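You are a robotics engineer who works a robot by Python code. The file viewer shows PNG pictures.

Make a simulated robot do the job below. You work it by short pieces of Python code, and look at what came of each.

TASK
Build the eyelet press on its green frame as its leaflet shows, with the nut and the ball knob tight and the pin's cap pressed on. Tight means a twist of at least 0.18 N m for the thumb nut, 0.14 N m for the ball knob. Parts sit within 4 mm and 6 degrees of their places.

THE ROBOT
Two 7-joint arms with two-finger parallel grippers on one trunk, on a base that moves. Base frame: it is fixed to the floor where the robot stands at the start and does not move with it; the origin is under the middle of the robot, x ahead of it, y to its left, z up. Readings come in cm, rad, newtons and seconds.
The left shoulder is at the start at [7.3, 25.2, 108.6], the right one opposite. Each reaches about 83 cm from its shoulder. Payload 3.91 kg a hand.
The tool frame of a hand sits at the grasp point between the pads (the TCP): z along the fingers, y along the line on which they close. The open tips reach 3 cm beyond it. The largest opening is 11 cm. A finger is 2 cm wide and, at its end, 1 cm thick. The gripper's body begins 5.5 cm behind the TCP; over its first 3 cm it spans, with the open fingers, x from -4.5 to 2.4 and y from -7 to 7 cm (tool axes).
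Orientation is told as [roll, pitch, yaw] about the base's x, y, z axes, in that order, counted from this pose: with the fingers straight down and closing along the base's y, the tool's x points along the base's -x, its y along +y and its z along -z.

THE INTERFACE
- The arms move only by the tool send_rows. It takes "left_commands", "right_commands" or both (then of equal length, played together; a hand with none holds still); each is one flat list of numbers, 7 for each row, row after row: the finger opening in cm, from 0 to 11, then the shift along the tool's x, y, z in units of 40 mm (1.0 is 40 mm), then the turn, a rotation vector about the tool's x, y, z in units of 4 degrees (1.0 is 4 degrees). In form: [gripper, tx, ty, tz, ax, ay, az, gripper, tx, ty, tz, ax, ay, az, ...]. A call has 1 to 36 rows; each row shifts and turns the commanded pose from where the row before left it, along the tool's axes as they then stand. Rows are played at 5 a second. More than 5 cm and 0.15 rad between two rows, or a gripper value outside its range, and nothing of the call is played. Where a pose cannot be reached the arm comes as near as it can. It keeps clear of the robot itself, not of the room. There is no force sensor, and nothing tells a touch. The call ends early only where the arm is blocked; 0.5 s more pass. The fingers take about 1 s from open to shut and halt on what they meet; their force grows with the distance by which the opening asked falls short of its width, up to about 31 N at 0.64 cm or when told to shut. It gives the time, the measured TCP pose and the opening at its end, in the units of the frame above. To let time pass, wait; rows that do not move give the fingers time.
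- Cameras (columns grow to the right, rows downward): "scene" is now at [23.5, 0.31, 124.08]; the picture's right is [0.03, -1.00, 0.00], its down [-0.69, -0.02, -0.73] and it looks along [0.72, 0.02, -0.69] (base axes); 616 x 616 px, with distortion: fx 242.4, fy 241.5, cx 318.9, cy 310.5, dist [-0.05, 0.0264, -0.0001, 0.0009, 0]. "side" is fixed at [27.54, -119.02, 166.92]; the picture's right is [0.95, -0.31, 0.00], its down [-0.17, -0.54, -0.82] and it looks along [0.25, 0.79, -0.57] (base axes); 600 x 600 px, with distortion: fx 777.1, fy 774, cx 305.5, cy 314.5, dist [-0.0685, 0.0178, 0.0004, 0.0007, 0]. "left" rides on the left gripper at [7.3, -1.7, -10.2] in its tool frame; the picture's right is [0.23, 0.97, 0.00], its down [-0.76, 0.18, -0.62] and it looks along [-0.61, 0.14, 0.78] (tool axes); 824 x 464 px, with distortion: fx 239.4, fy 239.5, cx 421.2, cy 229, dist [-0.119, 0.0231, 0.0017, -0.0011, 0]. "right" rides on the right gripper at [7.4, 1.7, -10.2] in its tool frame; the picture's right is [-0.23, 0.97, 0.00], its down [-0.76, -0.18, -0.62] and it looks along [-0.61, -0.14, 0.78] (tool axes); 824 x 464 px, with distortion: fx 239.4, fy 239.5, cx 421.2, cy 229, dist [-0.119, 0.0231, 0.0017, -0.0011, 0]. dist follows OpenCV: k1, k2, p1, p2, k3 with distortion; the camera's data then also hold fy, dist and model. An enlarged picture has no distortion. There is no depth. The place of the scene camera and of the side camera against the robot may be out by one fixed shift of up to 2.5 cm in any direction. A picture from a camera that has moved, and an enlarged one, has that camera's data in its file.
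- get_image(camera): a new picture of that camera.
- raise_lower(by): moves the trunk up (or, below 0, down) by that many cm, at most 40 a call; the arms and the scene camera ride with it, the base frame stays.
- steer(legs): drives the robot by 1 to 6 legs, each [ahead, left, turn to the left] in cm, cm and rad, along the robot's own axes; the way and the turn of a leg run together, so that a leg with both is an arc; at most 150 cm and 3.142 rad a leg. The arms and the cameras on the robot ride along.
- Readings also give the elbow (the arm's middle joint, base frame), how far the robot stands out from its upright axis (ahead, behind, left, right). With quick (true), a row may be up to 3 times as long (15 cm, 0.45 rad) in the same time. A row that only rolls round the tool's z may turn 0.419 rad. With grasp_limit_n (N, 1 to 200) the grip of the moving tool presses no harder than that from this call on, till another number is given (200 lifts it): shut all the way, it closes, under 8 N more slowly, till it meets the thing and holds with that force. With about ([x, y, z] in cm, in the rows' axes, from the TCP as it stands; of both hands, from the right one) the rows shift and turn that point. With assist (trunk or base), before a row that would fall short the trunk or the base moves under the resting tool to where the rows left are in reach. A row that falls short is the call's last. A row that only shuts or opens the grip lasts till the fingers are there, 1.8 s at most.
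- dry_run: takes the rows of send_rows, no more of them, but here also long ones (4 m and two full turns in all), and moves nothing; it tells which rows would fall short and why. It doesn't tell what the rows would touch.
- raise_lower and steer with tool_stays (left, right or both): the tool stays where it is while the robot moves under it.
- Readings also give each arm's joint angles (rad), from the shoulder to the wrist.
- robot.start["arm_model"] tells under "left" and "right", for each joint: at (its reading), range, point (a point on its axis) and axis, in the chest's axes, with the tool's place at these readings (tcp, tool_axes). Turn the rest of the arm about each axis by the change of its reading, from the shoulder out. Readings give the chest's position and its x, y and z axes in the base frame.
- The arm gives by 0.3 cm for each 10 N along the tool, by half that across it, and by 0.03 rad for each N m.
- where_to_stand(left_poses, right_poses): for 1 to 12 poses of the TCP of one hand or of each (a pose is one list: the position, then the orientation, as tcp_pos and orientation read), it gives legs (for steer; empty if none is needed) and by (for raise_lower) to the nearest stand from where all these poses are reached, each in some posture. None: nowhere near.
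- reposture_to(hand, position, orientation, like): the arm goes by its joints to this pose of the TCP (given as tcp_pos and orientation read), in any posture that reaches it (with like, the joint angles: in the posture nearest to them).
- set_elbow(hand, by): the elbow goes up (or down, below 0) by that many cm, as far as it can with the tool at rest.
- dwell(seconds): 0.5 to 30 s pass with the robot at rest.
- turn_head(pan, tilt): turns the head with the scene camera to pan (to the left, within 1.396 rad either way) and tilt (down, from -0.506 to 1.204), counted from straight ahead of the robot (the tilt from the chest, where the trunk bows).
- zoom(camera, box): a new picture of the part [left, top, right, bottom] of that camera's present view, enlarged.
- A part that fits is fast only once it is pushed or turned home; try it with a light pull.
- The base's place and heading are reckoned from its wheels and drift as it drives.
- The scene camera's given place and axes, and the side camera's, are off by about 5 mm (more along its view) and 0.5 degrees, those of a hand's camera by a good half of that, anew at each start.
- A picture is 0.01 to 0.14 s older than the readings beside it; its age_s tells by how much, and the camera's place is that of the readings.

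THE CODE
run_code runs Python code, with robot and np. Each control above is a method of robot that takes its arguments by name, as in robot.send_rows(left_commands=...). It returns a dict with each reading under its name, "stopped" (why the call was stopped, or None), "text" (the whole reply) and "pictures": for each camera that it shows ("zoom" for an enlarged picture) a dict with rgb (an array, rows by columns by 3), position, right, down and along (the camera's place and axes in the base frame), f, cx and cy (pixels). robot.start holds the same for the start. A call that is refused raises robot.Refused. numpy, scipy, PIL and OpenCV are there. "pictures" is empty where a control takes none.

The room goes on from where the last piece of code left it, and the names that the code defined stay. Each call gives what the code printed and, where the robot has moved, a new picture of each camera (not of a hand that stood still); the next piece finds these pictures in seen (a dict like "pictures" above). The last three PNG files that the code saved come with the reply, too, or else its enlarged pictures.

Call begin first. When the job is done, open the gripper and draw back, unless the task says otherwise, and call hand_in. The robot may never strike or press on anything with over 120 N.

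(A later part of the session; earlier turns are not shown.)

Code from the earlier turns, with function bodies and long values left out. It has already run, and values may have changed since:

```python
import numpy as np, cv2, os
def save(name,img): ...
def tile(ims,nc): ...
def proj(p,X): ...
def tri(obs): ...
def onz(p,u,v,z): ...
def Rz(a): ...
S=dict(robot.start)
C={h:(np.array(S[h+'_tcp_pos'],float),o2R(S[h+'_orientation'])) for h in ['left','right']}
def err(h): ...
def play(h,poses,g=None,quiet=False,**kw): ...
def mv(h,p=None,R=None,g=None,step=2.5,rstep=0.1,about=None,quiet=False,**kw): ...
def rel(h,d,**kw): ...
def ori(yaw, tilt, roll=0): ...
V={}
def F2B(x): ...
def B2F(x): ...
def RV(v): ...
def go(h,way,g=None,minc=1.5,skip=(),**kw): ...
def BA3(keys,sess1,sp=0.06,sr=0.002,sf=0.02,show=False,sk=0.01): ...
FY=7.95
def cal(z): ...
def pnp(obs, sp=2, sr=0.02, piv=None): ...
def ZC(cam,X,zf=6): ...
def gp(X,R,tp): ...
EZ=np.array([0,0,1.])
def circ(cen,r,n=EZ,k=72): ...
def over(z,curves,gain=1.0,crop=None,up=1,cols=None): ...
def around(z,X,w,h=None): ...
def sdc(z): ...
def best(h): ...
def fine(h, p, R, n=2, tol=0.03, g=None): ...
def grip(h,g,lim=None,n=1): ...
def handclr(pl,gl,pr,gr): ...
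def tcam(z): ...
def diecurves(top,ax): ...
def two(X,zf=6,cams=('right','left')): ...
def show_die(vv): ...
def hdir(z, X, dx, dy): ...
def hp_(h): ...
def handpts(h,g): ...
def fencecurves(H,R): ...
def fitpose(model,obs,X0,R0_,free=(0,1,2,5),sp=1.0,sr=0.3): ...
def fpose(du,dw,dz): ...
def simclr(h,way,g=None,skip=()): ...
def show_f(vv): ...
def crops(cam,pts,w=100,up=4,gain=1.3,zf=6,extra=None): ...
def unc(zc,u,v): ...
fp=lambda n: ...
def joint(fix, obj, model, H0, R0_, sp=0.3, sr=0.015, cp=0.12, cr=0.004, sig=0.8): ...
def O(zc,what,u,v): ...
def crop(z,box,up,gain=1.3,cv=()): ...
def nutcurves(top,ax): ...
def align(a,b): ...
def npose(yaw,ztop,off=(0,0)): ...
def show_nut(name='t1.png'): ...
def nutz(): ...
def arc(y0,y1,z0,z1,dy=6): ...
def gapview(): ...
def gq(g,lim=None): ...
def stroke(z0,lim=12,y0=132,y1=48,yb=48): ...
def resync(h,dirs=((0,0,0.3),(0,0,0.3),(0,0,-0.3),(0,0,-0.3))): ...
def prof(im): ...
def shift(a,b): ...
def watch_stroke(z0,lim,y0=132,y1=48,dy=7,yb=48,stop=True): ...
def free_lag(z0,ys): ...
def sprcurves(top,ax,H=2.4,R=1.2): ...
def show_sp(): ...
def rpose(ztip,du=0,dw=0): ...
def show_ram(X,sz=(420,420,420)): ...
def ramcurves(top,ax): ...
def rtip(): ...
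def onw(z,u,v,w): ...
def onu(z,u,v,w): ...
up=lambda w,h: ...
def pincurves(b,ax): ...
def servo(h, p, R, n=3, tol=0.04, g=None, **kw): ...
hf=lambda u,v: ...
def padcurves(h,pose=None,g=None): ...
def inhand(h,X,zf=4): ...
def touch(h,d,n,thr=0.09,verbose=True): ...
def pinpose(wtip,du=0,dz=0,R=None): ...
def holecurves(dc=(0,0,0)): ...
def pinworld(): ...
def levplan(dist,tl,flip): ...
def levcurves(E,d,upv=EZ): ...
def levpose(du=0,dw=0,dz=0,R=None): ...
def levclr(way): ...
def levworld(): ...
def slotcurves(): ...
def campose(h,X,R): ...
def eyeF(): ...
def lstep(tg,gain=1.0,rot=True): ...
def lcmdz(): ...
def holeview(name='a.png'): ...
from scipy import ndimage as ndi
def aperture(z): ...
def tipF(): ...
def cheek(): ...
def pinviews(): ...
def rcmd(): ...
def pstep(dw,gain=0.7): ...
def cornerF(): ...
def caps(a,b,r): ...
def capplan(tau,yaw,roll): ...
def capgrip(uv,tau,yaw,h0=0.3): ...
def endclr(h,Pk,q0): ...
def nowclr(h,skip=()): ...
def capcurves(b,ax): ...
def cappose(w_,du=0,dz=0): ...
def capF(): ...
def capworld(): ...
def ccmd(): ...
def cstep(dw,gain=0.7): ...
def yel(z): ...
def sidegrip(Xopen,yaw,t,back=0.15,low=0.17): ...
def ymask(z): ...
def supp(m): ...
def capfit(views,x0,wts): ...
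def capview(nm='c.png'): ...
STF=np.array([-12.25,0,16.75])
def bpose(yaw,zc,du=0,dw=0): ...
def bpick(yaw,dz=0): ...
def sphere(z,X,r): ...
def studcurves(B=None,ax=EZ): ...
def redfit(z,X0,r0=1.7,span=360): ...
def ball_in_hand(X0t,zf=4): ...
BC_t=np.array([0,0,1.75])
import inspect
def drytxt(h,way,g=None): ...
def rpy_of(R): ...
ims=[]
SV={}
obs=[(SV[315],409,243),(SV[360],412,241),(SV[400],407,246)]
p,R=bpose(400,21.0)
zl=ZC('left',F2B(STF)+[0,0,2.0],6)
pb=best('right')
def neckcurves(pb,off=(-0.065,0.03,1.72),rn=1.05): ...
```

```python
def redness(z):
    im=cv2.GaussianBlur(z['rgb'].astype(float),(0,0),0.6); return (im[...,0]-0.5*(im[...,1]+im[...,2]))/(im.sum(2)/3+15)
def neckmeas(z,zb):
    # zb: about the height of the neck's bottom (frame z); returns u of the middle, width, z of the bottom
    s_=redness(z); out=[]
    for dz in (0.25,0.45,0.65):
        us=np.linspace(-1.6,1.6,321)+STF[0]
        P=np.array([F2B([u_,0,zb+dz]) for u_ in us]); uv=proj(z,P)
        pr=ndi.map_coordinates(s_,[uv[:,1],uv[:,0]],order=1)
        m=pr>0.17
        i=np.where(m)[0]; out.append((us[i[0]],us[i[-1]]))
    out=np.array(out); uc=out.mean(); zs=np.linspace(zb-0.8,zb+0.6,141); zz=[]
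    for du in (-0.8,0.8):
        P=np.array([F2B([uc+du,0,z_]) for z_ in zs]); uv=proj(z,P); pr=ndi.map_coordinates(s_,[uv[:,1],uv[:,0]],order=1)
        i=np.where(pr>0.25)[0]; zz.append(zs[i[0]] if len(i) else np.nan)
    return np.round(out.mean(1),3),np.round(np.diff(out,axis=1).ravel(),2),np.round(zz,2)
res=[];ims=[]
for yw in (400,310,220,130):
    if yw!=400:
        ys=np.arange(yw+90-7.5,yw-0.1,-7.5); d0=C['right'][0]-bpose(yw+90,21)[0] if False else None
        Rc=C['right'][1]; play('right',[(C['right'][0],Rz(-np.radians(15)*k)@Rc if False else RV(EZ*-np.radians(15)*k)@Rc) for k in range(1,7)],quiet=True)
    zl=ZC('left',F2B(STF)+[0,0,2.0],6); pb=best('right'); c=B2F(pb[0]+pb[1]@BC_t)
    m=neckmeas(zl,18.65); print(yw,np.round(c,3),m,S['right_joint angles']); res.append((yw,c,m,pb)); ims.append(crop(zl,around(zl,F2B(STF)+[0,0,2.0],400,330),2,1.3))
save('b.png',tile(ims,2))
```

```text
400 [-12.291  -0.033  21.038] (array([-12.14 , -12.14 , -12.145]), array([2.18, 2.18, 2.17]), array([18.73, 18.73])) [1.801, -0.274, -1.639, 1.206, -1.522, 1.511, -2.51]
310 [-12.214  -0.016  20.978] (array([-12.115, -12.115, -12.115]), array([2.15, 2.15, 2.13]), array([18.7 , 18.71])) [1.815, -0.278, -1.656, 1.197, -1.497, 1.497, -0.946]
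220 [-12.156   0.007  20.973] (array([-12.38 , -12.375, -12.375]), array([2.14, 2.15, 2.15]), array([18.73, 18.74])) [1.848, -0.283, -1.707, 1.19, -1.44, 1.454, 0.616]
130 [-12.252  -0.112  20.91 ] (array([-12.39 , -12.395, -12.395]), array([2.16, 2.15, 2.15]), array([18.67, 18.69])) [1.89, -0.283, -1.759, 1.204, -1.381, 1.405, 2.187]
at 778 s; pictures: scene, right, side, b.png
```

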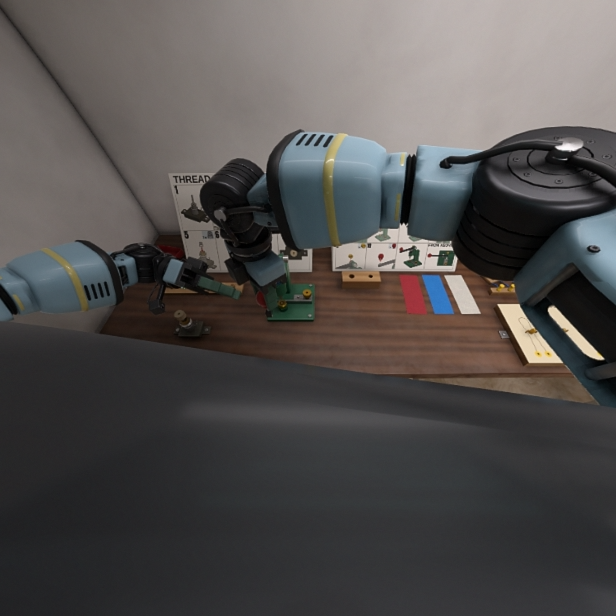

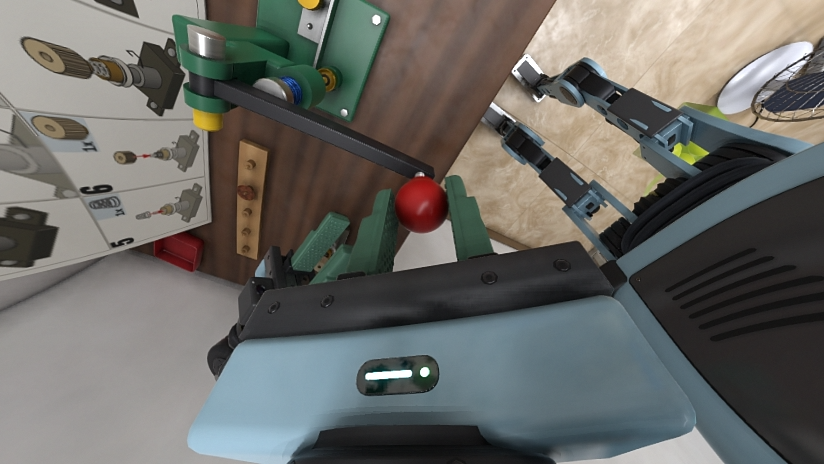

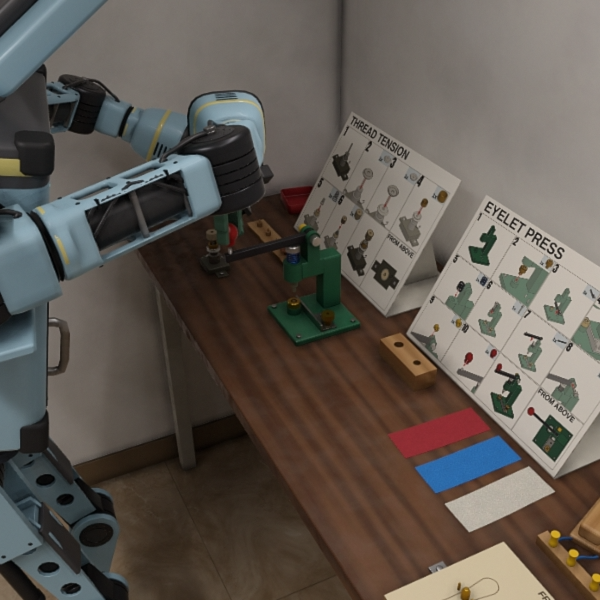

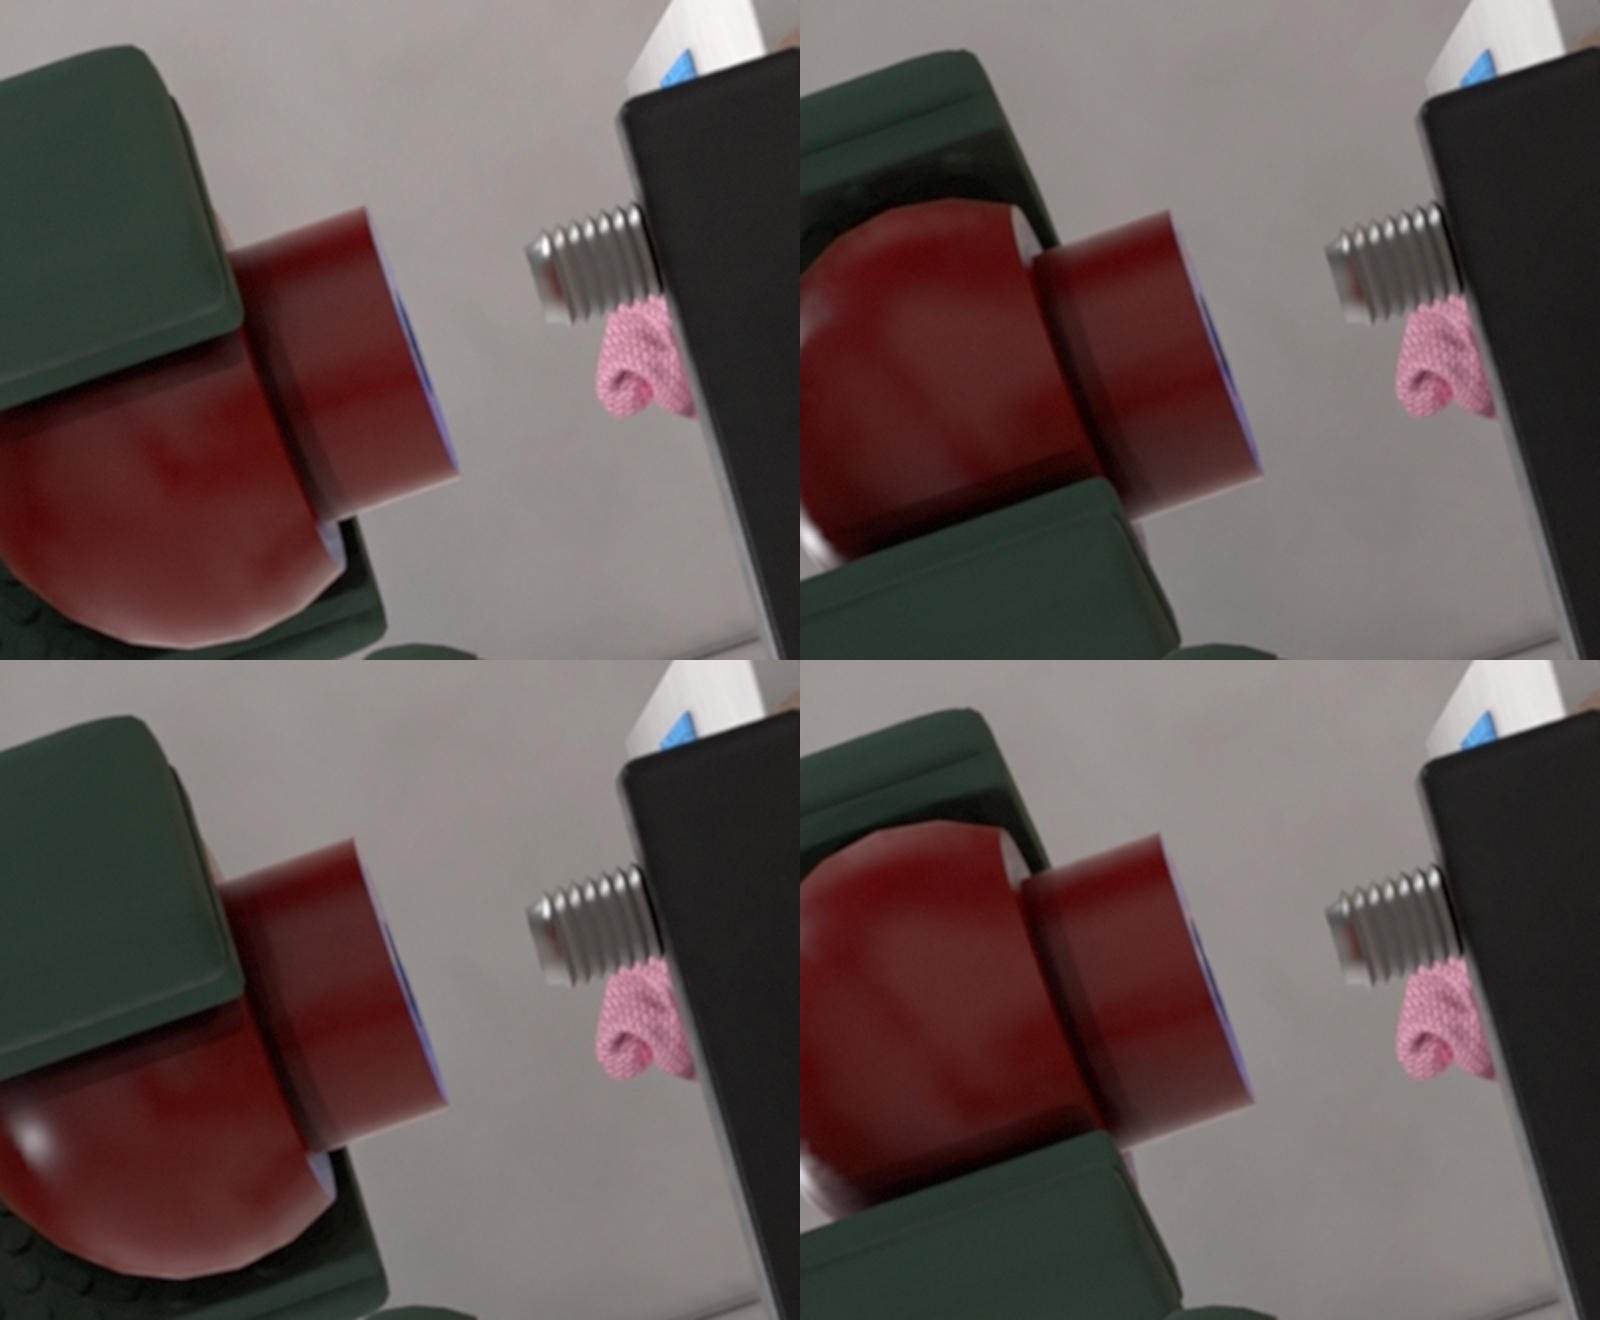

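```python
NB=np.array([-0.22,-0.03,4.03]); SU,SW=-12.24,-0.01
def npose(yaw,zb,tp=None): return gp(F2B([SU,SW,zb]),ori(FY+yaw,0),NB if tp is None else tp)
def nb():
    p,R=best('right'); return B2F(p+R@NB)
def roll(h,deg,dz=0,tp=None,stepdeg=15,g=None,**kw):
    # turn about the vertical through tool point tp (positive = anticlockwise from above)
    tp=np.zeros(3) if tp is None else np.array(tp,float)
    p,R=C[h]; X=p+R@tp; n=int(np.ceil(abs(deg)/stepdeg)); ps=[]
    for k in range(1,n+1):
        Rk=RV(EZ*np.radians(deg)*k/n)@R; ps.append((X+EZ*dz*k/n-Rk@tp,Rk))
    return play(h,ps,g,quiet=True,**kw)
roll('right',270)
servo('right',*npose(400,18.3)); print(nb())
rel('right',[0,0,-0.45],quiet=True); servo('right',*npose(400,17.85),n=4); print(nb())
zl=ZC('left',F2B(STF)+[0,0,2.0],6); print(neckmeas(zl,17.85))
save('b.png',crop(zl,around(zl,F2B(STF)+[0,0,1.5],400,330),3,1.3))
```

```text
servo right left over [ 0.159 -0.012 -0.005] [ 0.146 -0.01   0.134]
[-12.397   0.013  18.304]
servo right left over [-0.013 -0.071 -0.111] [0.101 0.11  0.146]
[-12.211   0.05   17.961]
(array([-12.25 , -12.25 , -12.245]), array([2.18, 2.18, 2.17]), array([17.84, 17.05]))
at 787 s; pictures: scene, right, side, b.png
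```

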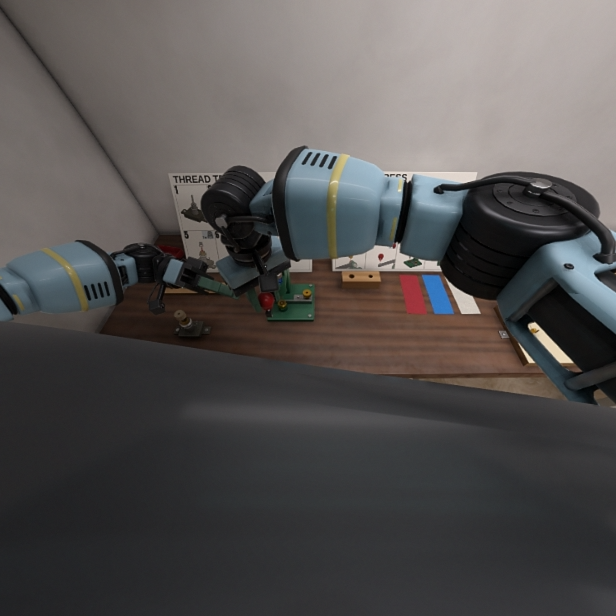

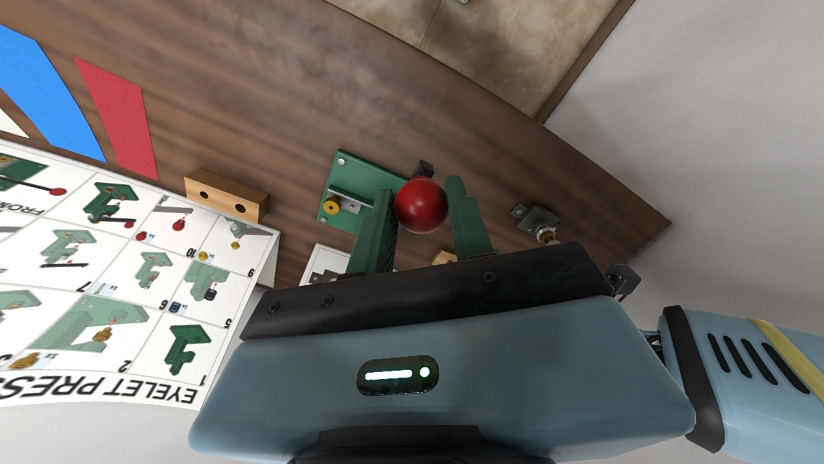

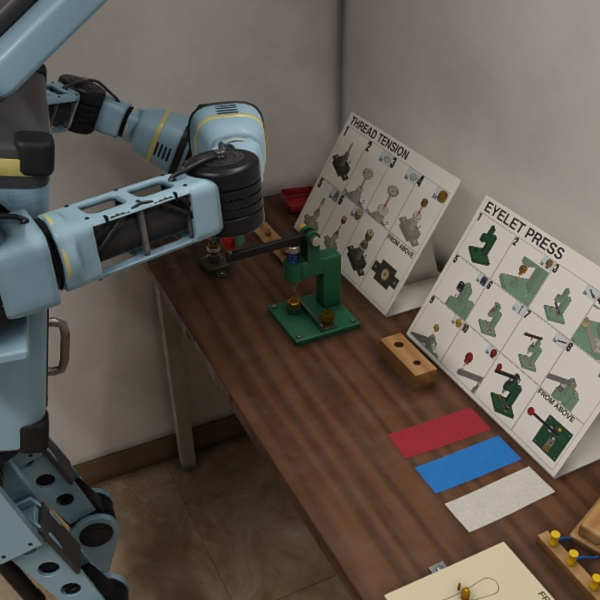

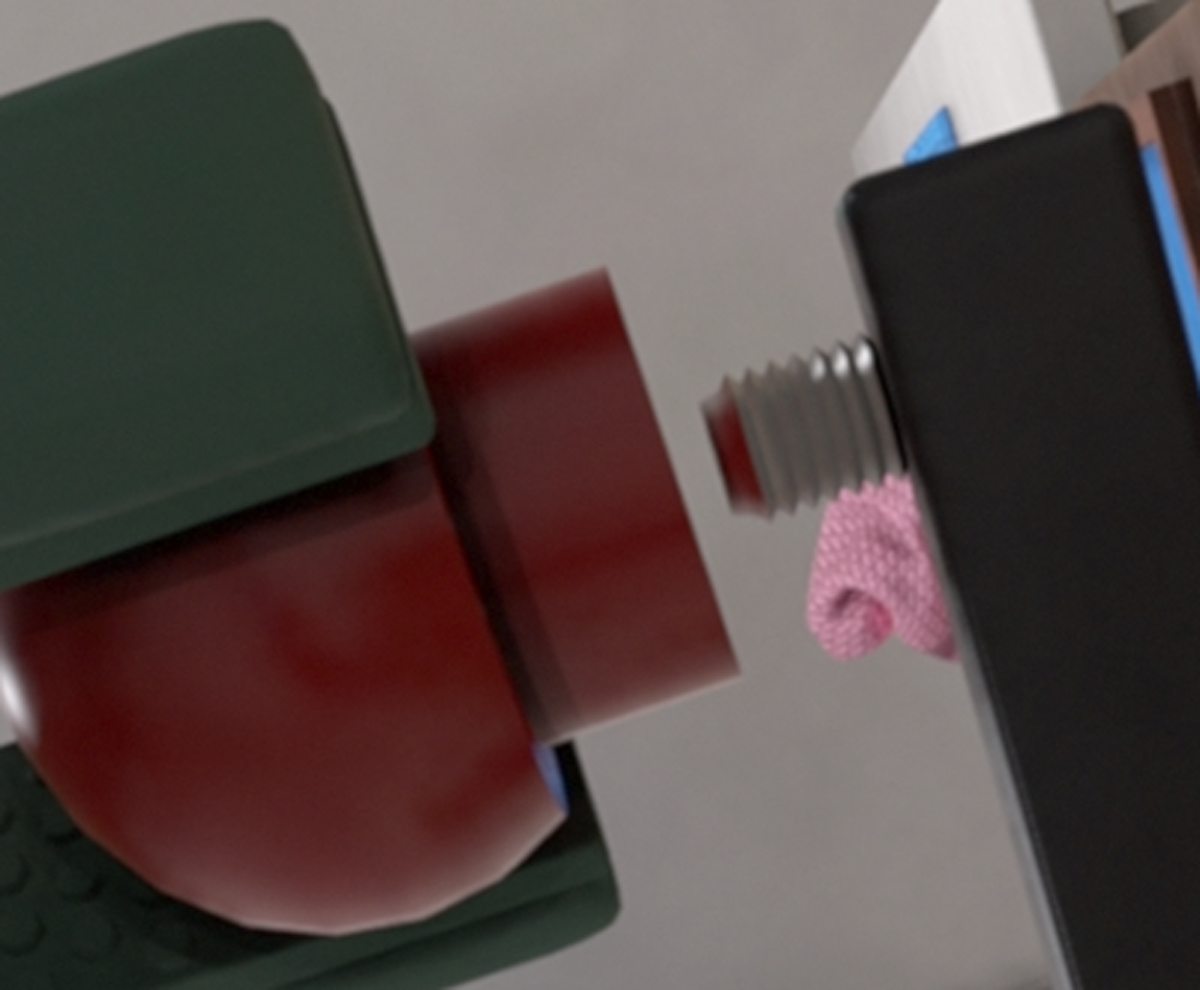

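```python
def lprof(z,u_,zs,w=0):
    P=np.array([F2B([u_,w,z_]) for z_ in zs]); uv=proj(z,P); im=cv2.GaussianBlur(z['rgb'].astype(float),(0,0),0.6)
    return np.stack([ndi.map_coordinates(im[...,k],[uv[:,1],uv[:,0]],order=1) for k in range(3)],1)
def barz(z):
    # the bar's lower edge against the table behind it, and its upper edge against the wall
    zs=np.linspace(14.5,17.2,271); out=[]
    for u_ in (-10.6,-10.0):
        pr=lprof(z,u_,zs).mean(1); dark=pr<48; i=np.where(dark)[0]; out.append(zs[i[-1]])
    return np.round(out,2)
def neckz(z):
    zs=np.linspace(15.8,19,321); pr=lprof(z,SU-0.8,zs); s_=(pr[:,0]-0.5*(pr[:,1]+pr[:,2]))/(pr.mean(1)+15)
    m=ndi.binary_opening(s_>0.3,np.ones(15)); i=np.where(m)[0]; return round(zs[i[0]],2) if len(i) else np.nan
def lview(tag=''):
    z=ZC('left',F2B(STF)+[0,0,1.0],6); b=barz(z); n_=neckz(z)
    p,R=best('right'); print(tag,'nb',np.round(nb(),2),'cmd',np.round(B2F(C['right'][0]+C['right'][1]@NB),2),'bar',b,'neck',n_,'gap',round(n_-b[0],2),'rot',np.round(err('right')[1],2),'g',S['right_grip_width'])
    return z
ims=[]
z=lview(); 
for i in range(5):
    rel('right',[0,0,-0.15],quiet=True); z=lview(i); ims.append(crop(z,around(z,F2B(STF)+[0,0,0.8],300,300),2,1.3))
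save('b.png',tile(ims,3))
```

```text
nb [-12.21   0.05  17.96] cmd [-12.12   0.23  18.3 ] bar [16.56 16.56] neck 17.84 gap 1.28 rot [-0.26 -0.08 -0.02] g 3.31
0 nb [-12.19   0.05  17.83] cmd [-12.12   0.23  18.15] bar [16.57 16.58] neck 17.83 gap 1.26 rot [-0.26 -0.08 -0.02] g 3.31
1 nb [-12.12   0.    17.61] cmd [-12.12   0.23  18.  ] bar [16.58 16.58] neck 17.64 gap 1.06 rot [-0.3  -0.05 -0.02] g 3.31
2 nb [-12.22   0.    17.44] cmd [-12.12   0.23  17.85] bar [16.58 16.58] neck 17.46 gap 0.88 rot [-0.26 -0.08 -0.02] g 3.31
3 nb [-12.21  -0.07  17.33] cmd [-12.12   0.23  17.7 ] bar [16.56 16.56] neck 17.38 gap 0.82 rot [-0.3  -0.05 -0.02] g 3.31
4 nb [-12.16  -0.05  17.23] cmd [-12.12   0.23  17.55] bar [16.59 16.58] neck 17.21 gap 0.62 rot [-0.23  0.04 -0.02] g 3.31
at 789 s; pictures: scene, right, side, b.png
```

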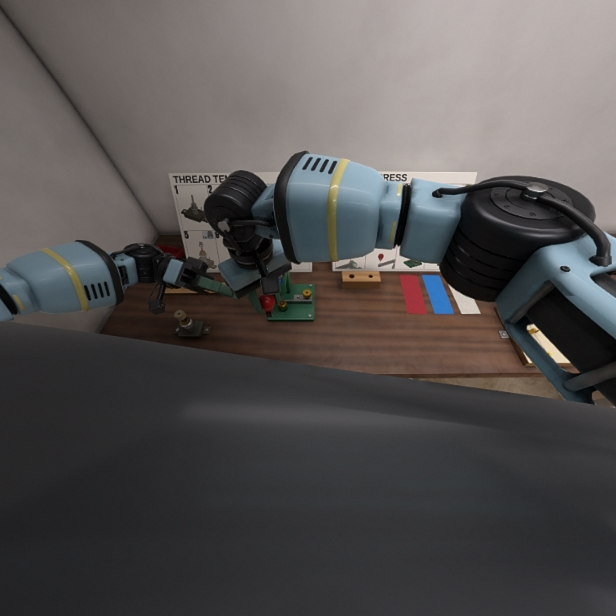

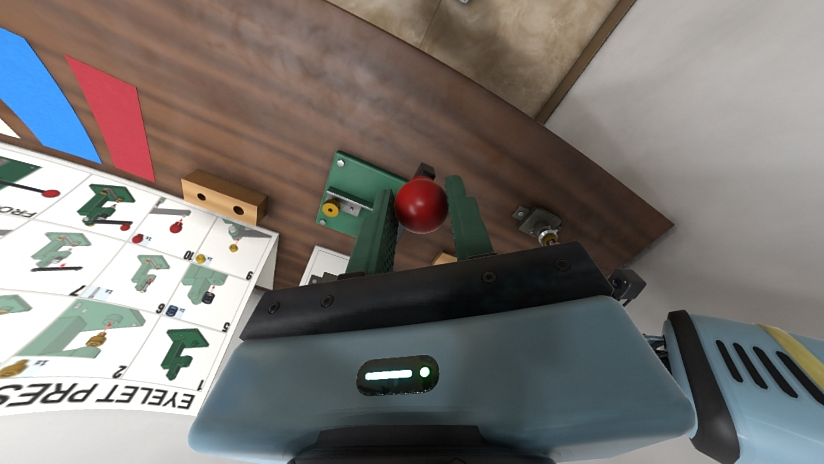

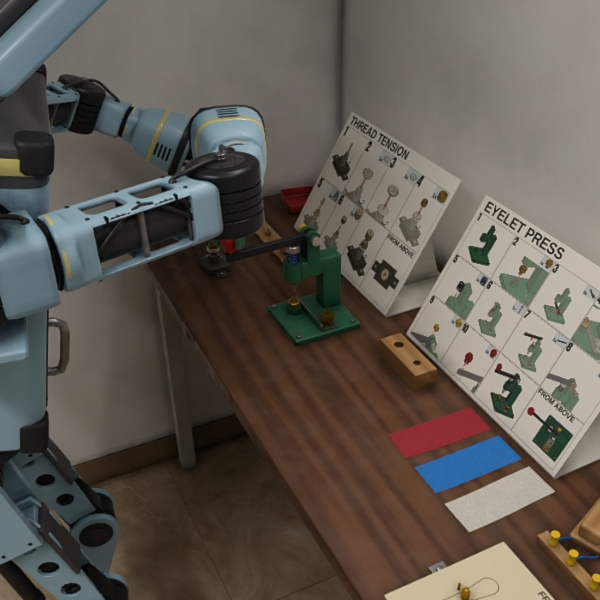

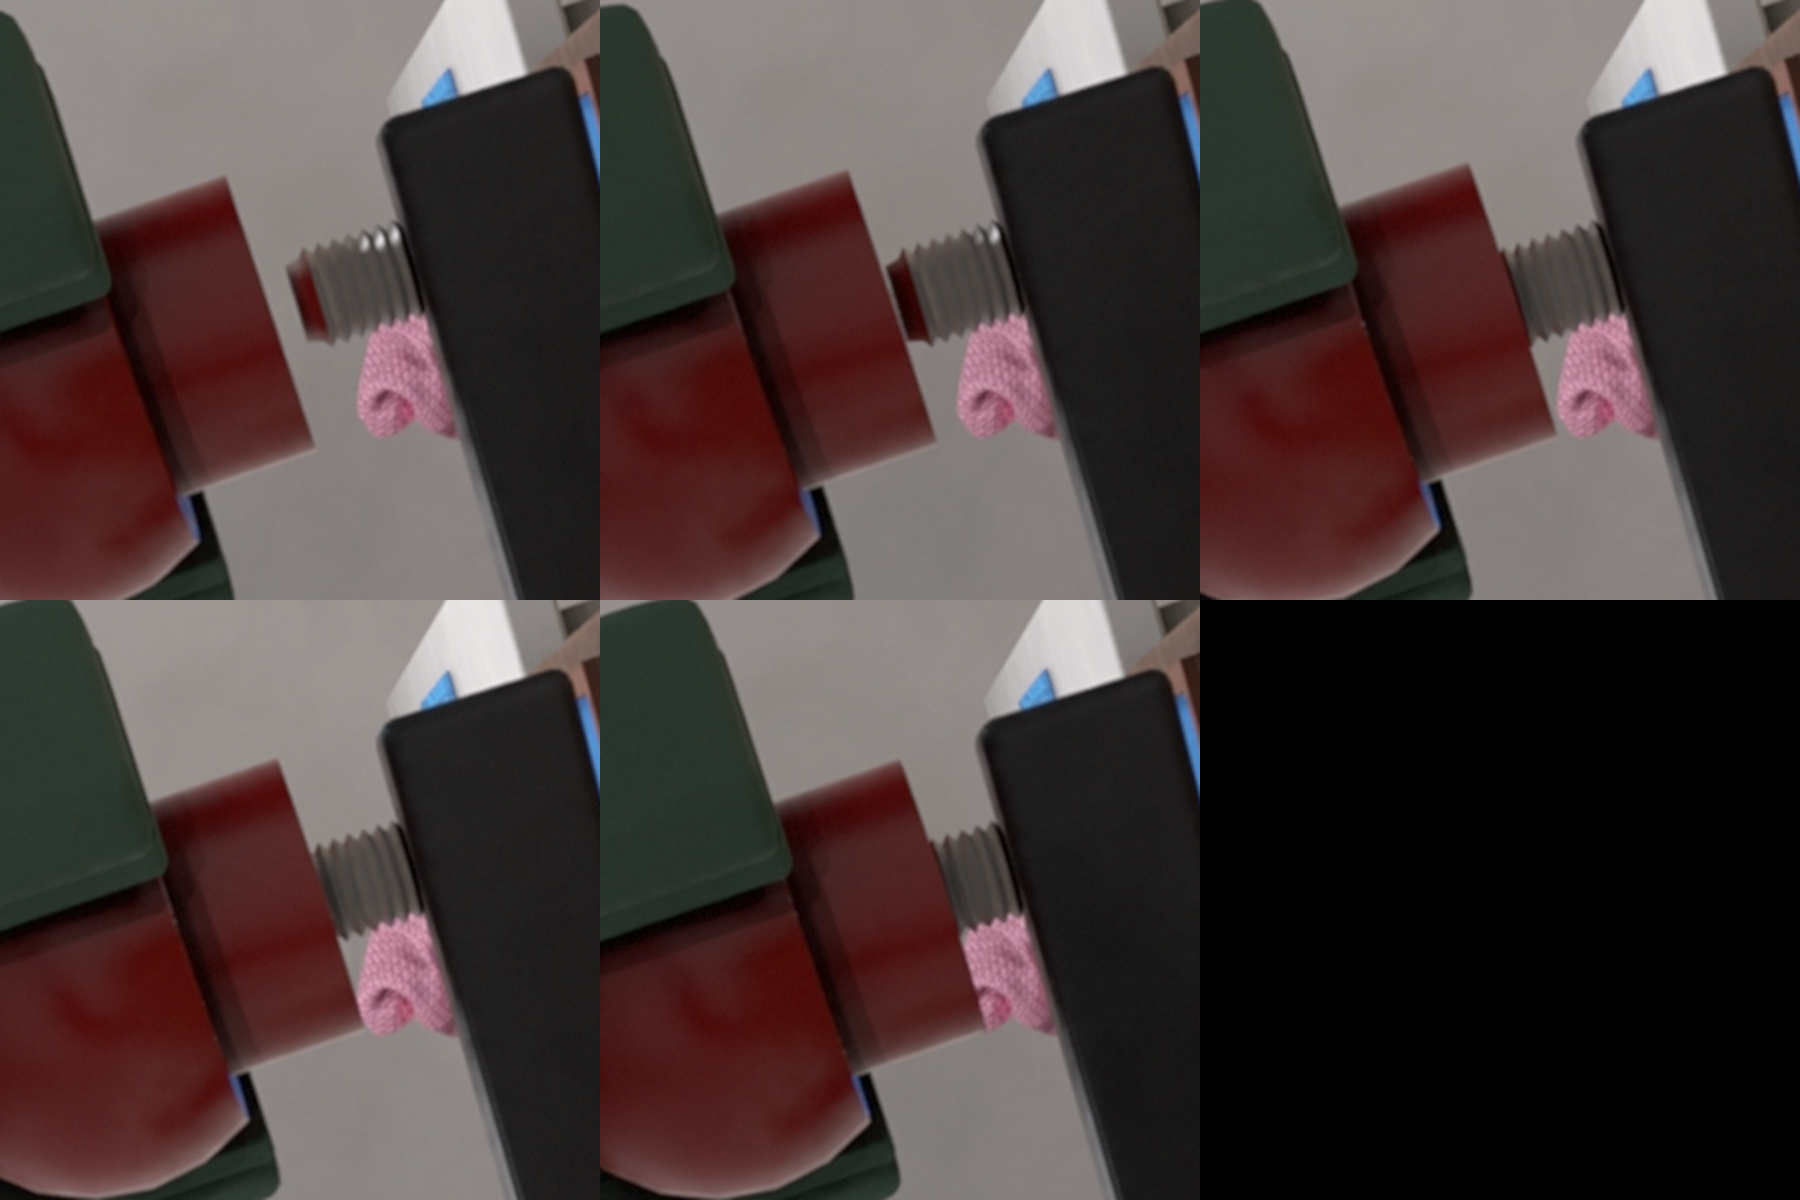

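```python
ims=[]
for i in range(3):
    rel('right',[0,0,-0.13],quiet=True); z=lview(i); ims.append(crop(z,around(z,F2B(STF)+[0,0,0.8],300,300),2,1.3))
    if barz(z)[0]<16.48: break
save('b.png',tile(ims,3))
```

```text
0 nb [-12.2    0.01  17.07] cmd [-12.12   0.23  17.42] bar [16.6  16.59] neck 17.16 gap 0.56 rot [-0.26 -0.08 -0.02] g 3.31
1 nb [-12.2   -0.1   16.97] cmd [-12.12   0.23  17.29] bar [16.62 16.6 ] neck 16.99 gap 0.37 rot [-0.34 -0.17 -0.02] g 3.31
2 nb [-12.24  -0.07  16.9 ] cmd [-12.12   0.23  17.16] bar [16.61 16.6 ] neck 16.99 gap 0.38 rot [-0.45 -0.38 -0.07] g 3.31
at 791 s; pictures: scene, side, b.png
```

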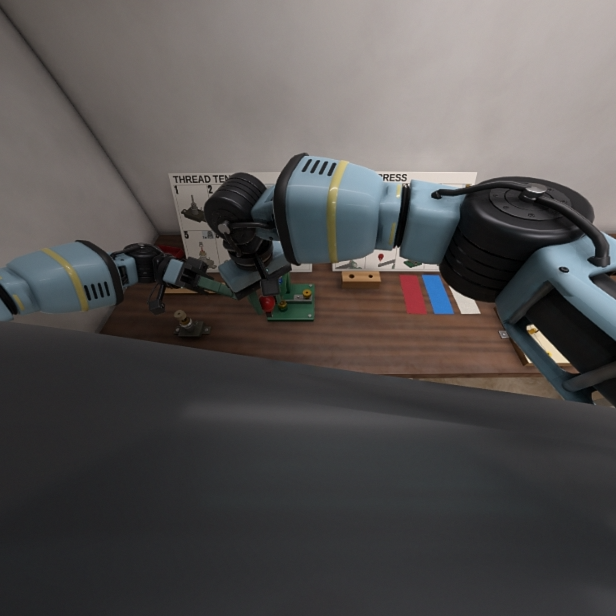

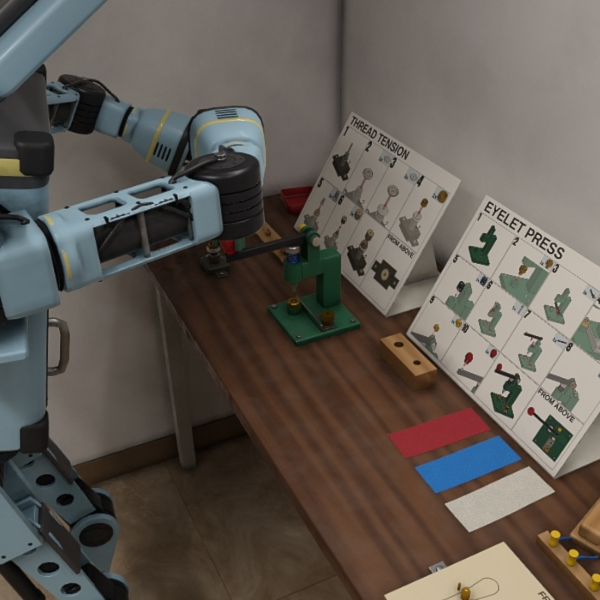

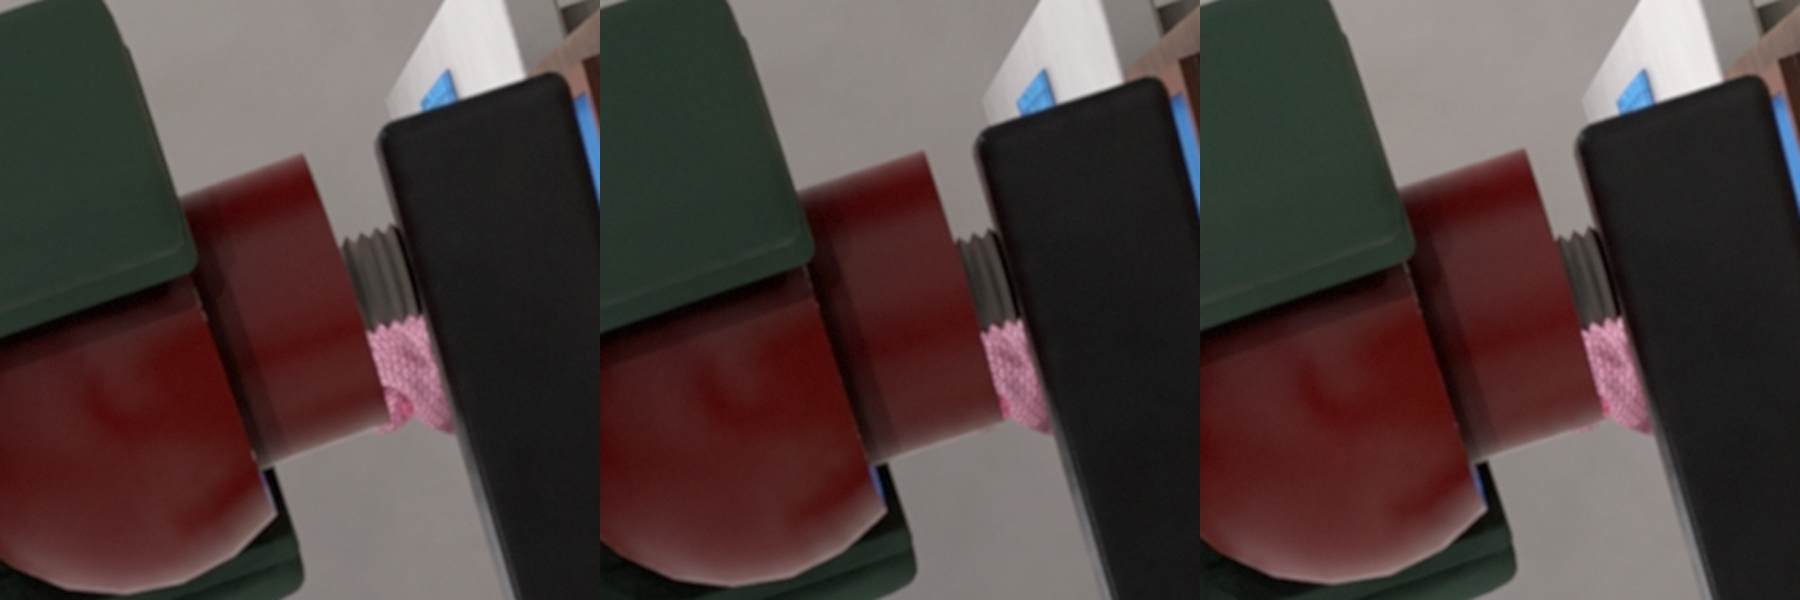

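```python
ims=[]
rel('right',[0,0,-0.05],quiet=True); z=lview('pre')
for i in range(3):
    roll('right',-45,dz=-0.016,tp=NB,stepdeg=8); z=lview(i); ims.append(crop(z,around(z,F2B(STF)+[0,0,0.8],300,300),2,1.3))
    if abs(err('right')[1][2])>0.6: break
save('b.png',tile(ims,3))
```

```text
pre nb [-12.21  -0.07  16.89] cmd [-12.12   0.23  17.11] bar [16.57 16.57] neck 16.94 gap 0.37 rot [-0.17 -0.24  0.04] g 3.31
0 nb [-12.25   0.14  16.95] cmd [-12.12   0.23  17.09] bar [16.52 16.53] neck 16.87 gap 0.35 rot [-0.01  0.02  0.12] g 3.31
1 nb [-12.28   0.07  16.88] cmd [-12.12   0.23  17.07] bar [16.52 16.54] neck 16.87 gap 0.35 rot [ 0.35 -0.29  0.14] g 3.31
2 nb [-12.3    0.05  16.88] cmd [-12.12   0.23  17.06] bar [16.58 16.6 ] neck 16.87 gap 0.29 rot [ 0.25 -0.04 -0.01] g 3.31
at 796 s; pictures: scene, right, side, b.png
```

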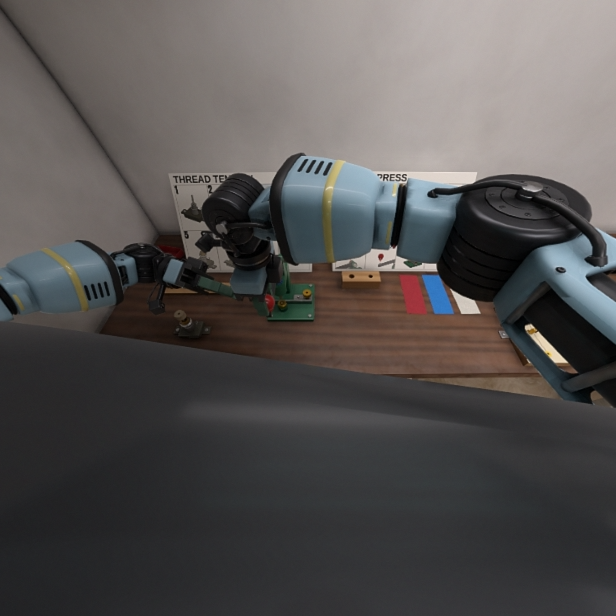

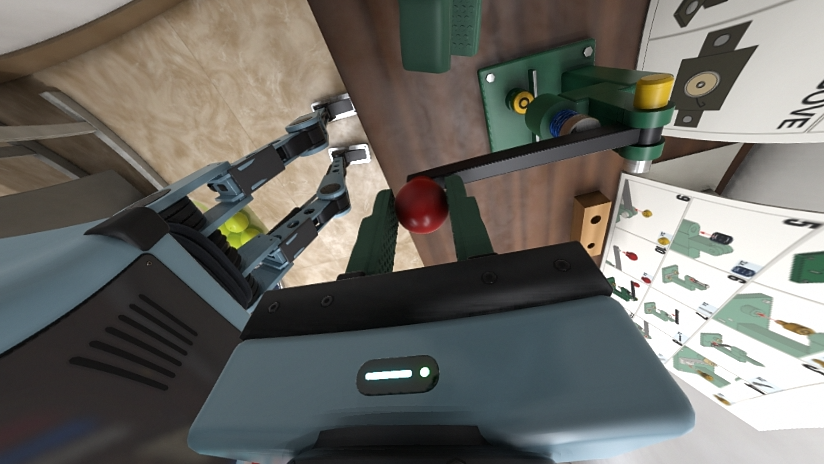

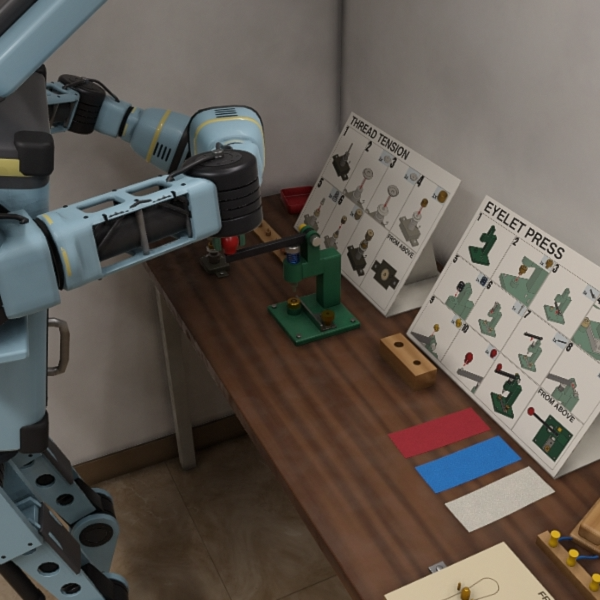

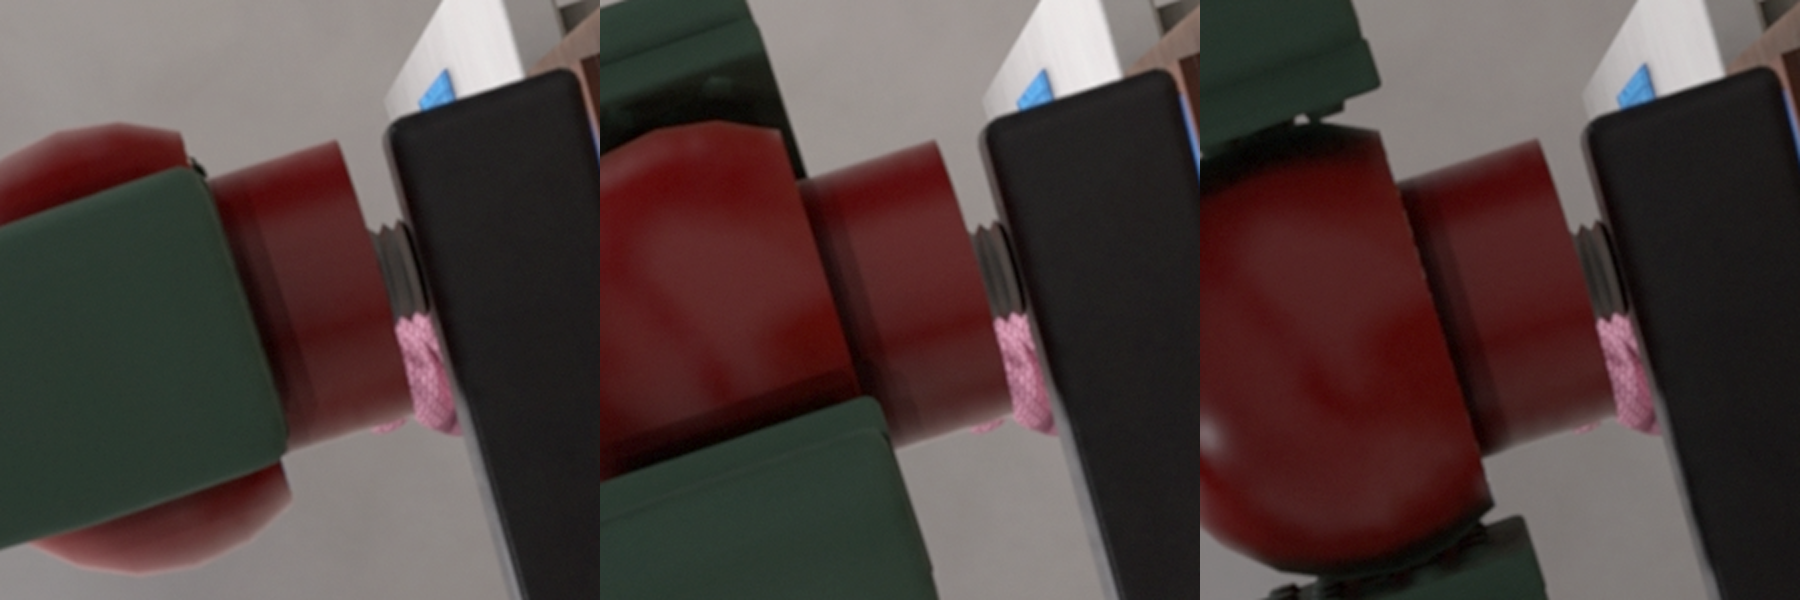

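```python
ims=[]
for i in range(3):
    roll('right',-50,dz=-0.018,tp=NB,stepdeg=8); z=lview(i); ims.append(crop(z,around(z,F2B(STF)+[0,0,0.8],300,300),2,1.3))
    if abs(err('right')[1][2])>0.6: break
print(S['right_joint angles'])
save('b.png',tile(ims,3))
```

```text
0 nb [-12.32   0.06  16.89] cmd [-12.12   0.23  17.04] bar [16.53 16.52] neck 16.81 gap 0.28 rot [0.11 0.31 0.09] g 3.31
1 nb [-12.2    0.05  16.89] cmd [-12.12   0.23  17.02] bar [16.52 16.53] neck 16.82 gap 0.3 rot [0.23 0.41 0.12] g 3.31
2 nb [-12.15   0.08  16.8 ] cmd [-12.12   0.23  17.  ] bar [16.57 16.58] neck 16.83 gap 0.26 rot [ 0.1  -0.08  0.21] g 3.31
[1.831, -0.284, -1.744, 1.192, -1.447, 1.414, 2.449]
at 801 s; pictures: scene, right, side, b.png
```

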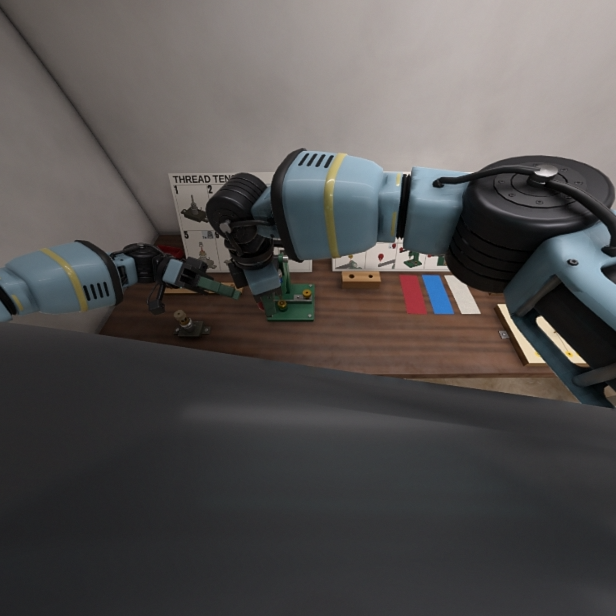

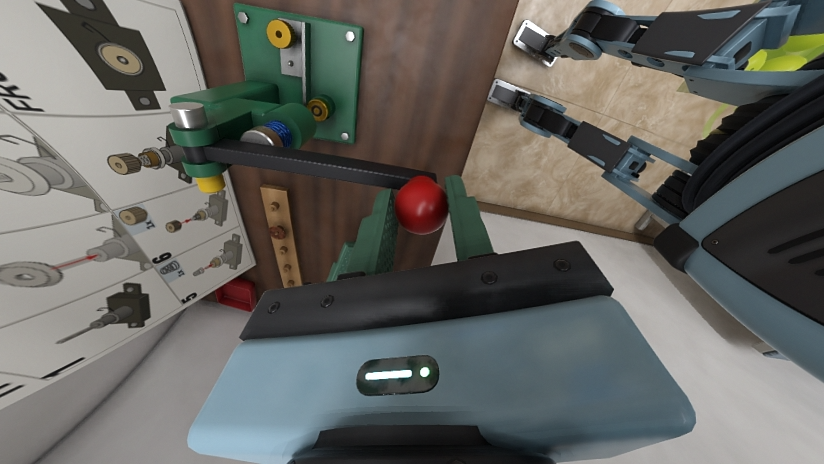

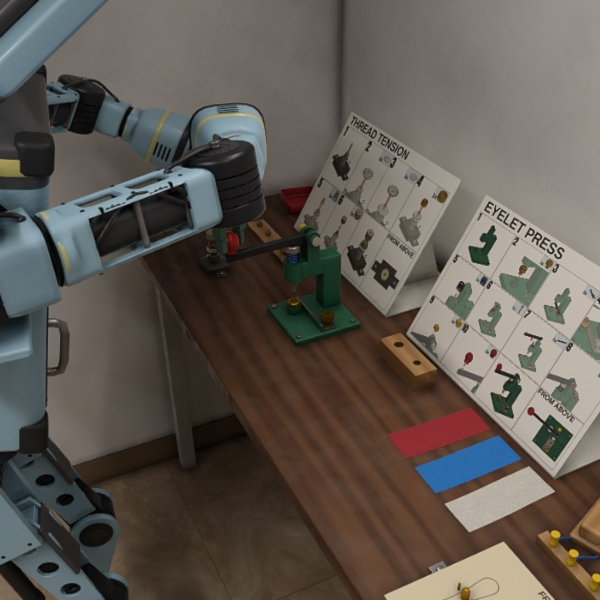

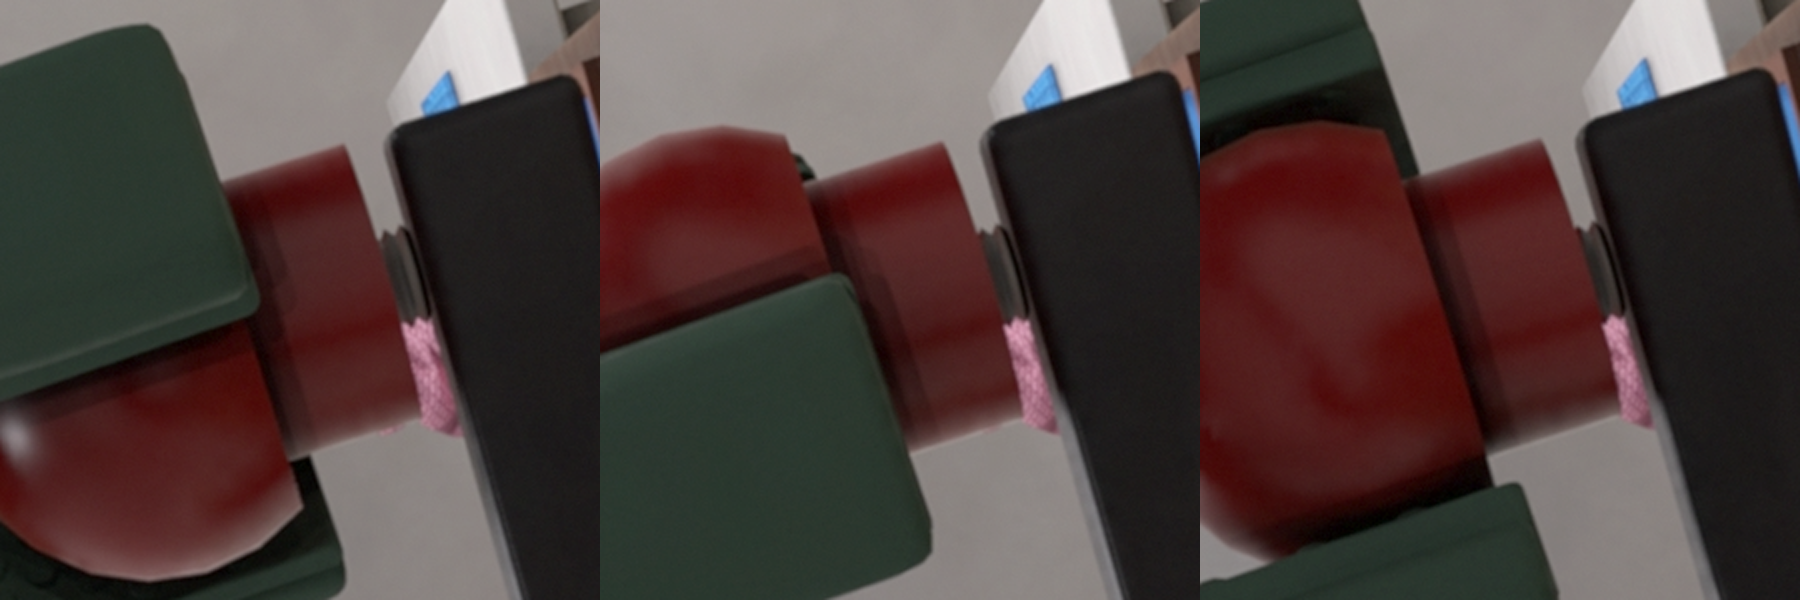

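```python
rel('right',[0,0,0.1],quiet=True); grip('right',4.8,n=3); z=lview('open')
ims=[crop(z,around(z,F2B(STF)+[0,0,0.8],300,300),2,1.3)]
NB=np.array([0,0,4.03]); SW=0.02
servo('right',*npose(115,16.82),n=2)
roll('right',285,stepdeg=15)
servo('right',*npose(400,16.82),n=3,tol=0.06); z=lview('back'); ims.append(crop(z,around(z,F2B(STF)+[0,0,0.8],300,300),2,1.3))
print(S['right_joint angles'])
bp,q_,zi=ball_in_hand([0,0,1.9]); print(bp,q_)
save('b.png',tile(ims,3)); save('a.png',zi['rgb'])
```

```text
grip right 4.82 err [-0.024 -0.119 -0.453] [-0.358  0.304  0.041]
open nb [-12.1    0.03  16.72] cmd [-12.12   0.23  17.1 ] bar [16.52 16.53] neck 16.79 gap 0.27 rot [-0.36  0.3   0.04] g 4.82
servo right left over [-0.008  0.063 -0.015] [ 0.169  0.068 -0.276]
servo right left over [-0.001 -0.015  0.048] [ 0.057 -0.439 -0.293]
back nb [-12.27   0.04  16.77] cmd [-12.27   0.23  16.99] bar [16.55 16.53] neck 16.8 gap 0.25 rot [-0.43  0.34 -0.02] g 4.82
[1.765, -0.279, -1.662, 1.192, -1.539, 1.487, -2.522]
[0.193 0.008 1.66 ] 0.5166666666666667
at 809 s; pictures: scene, right, side, b.png, a.png
```

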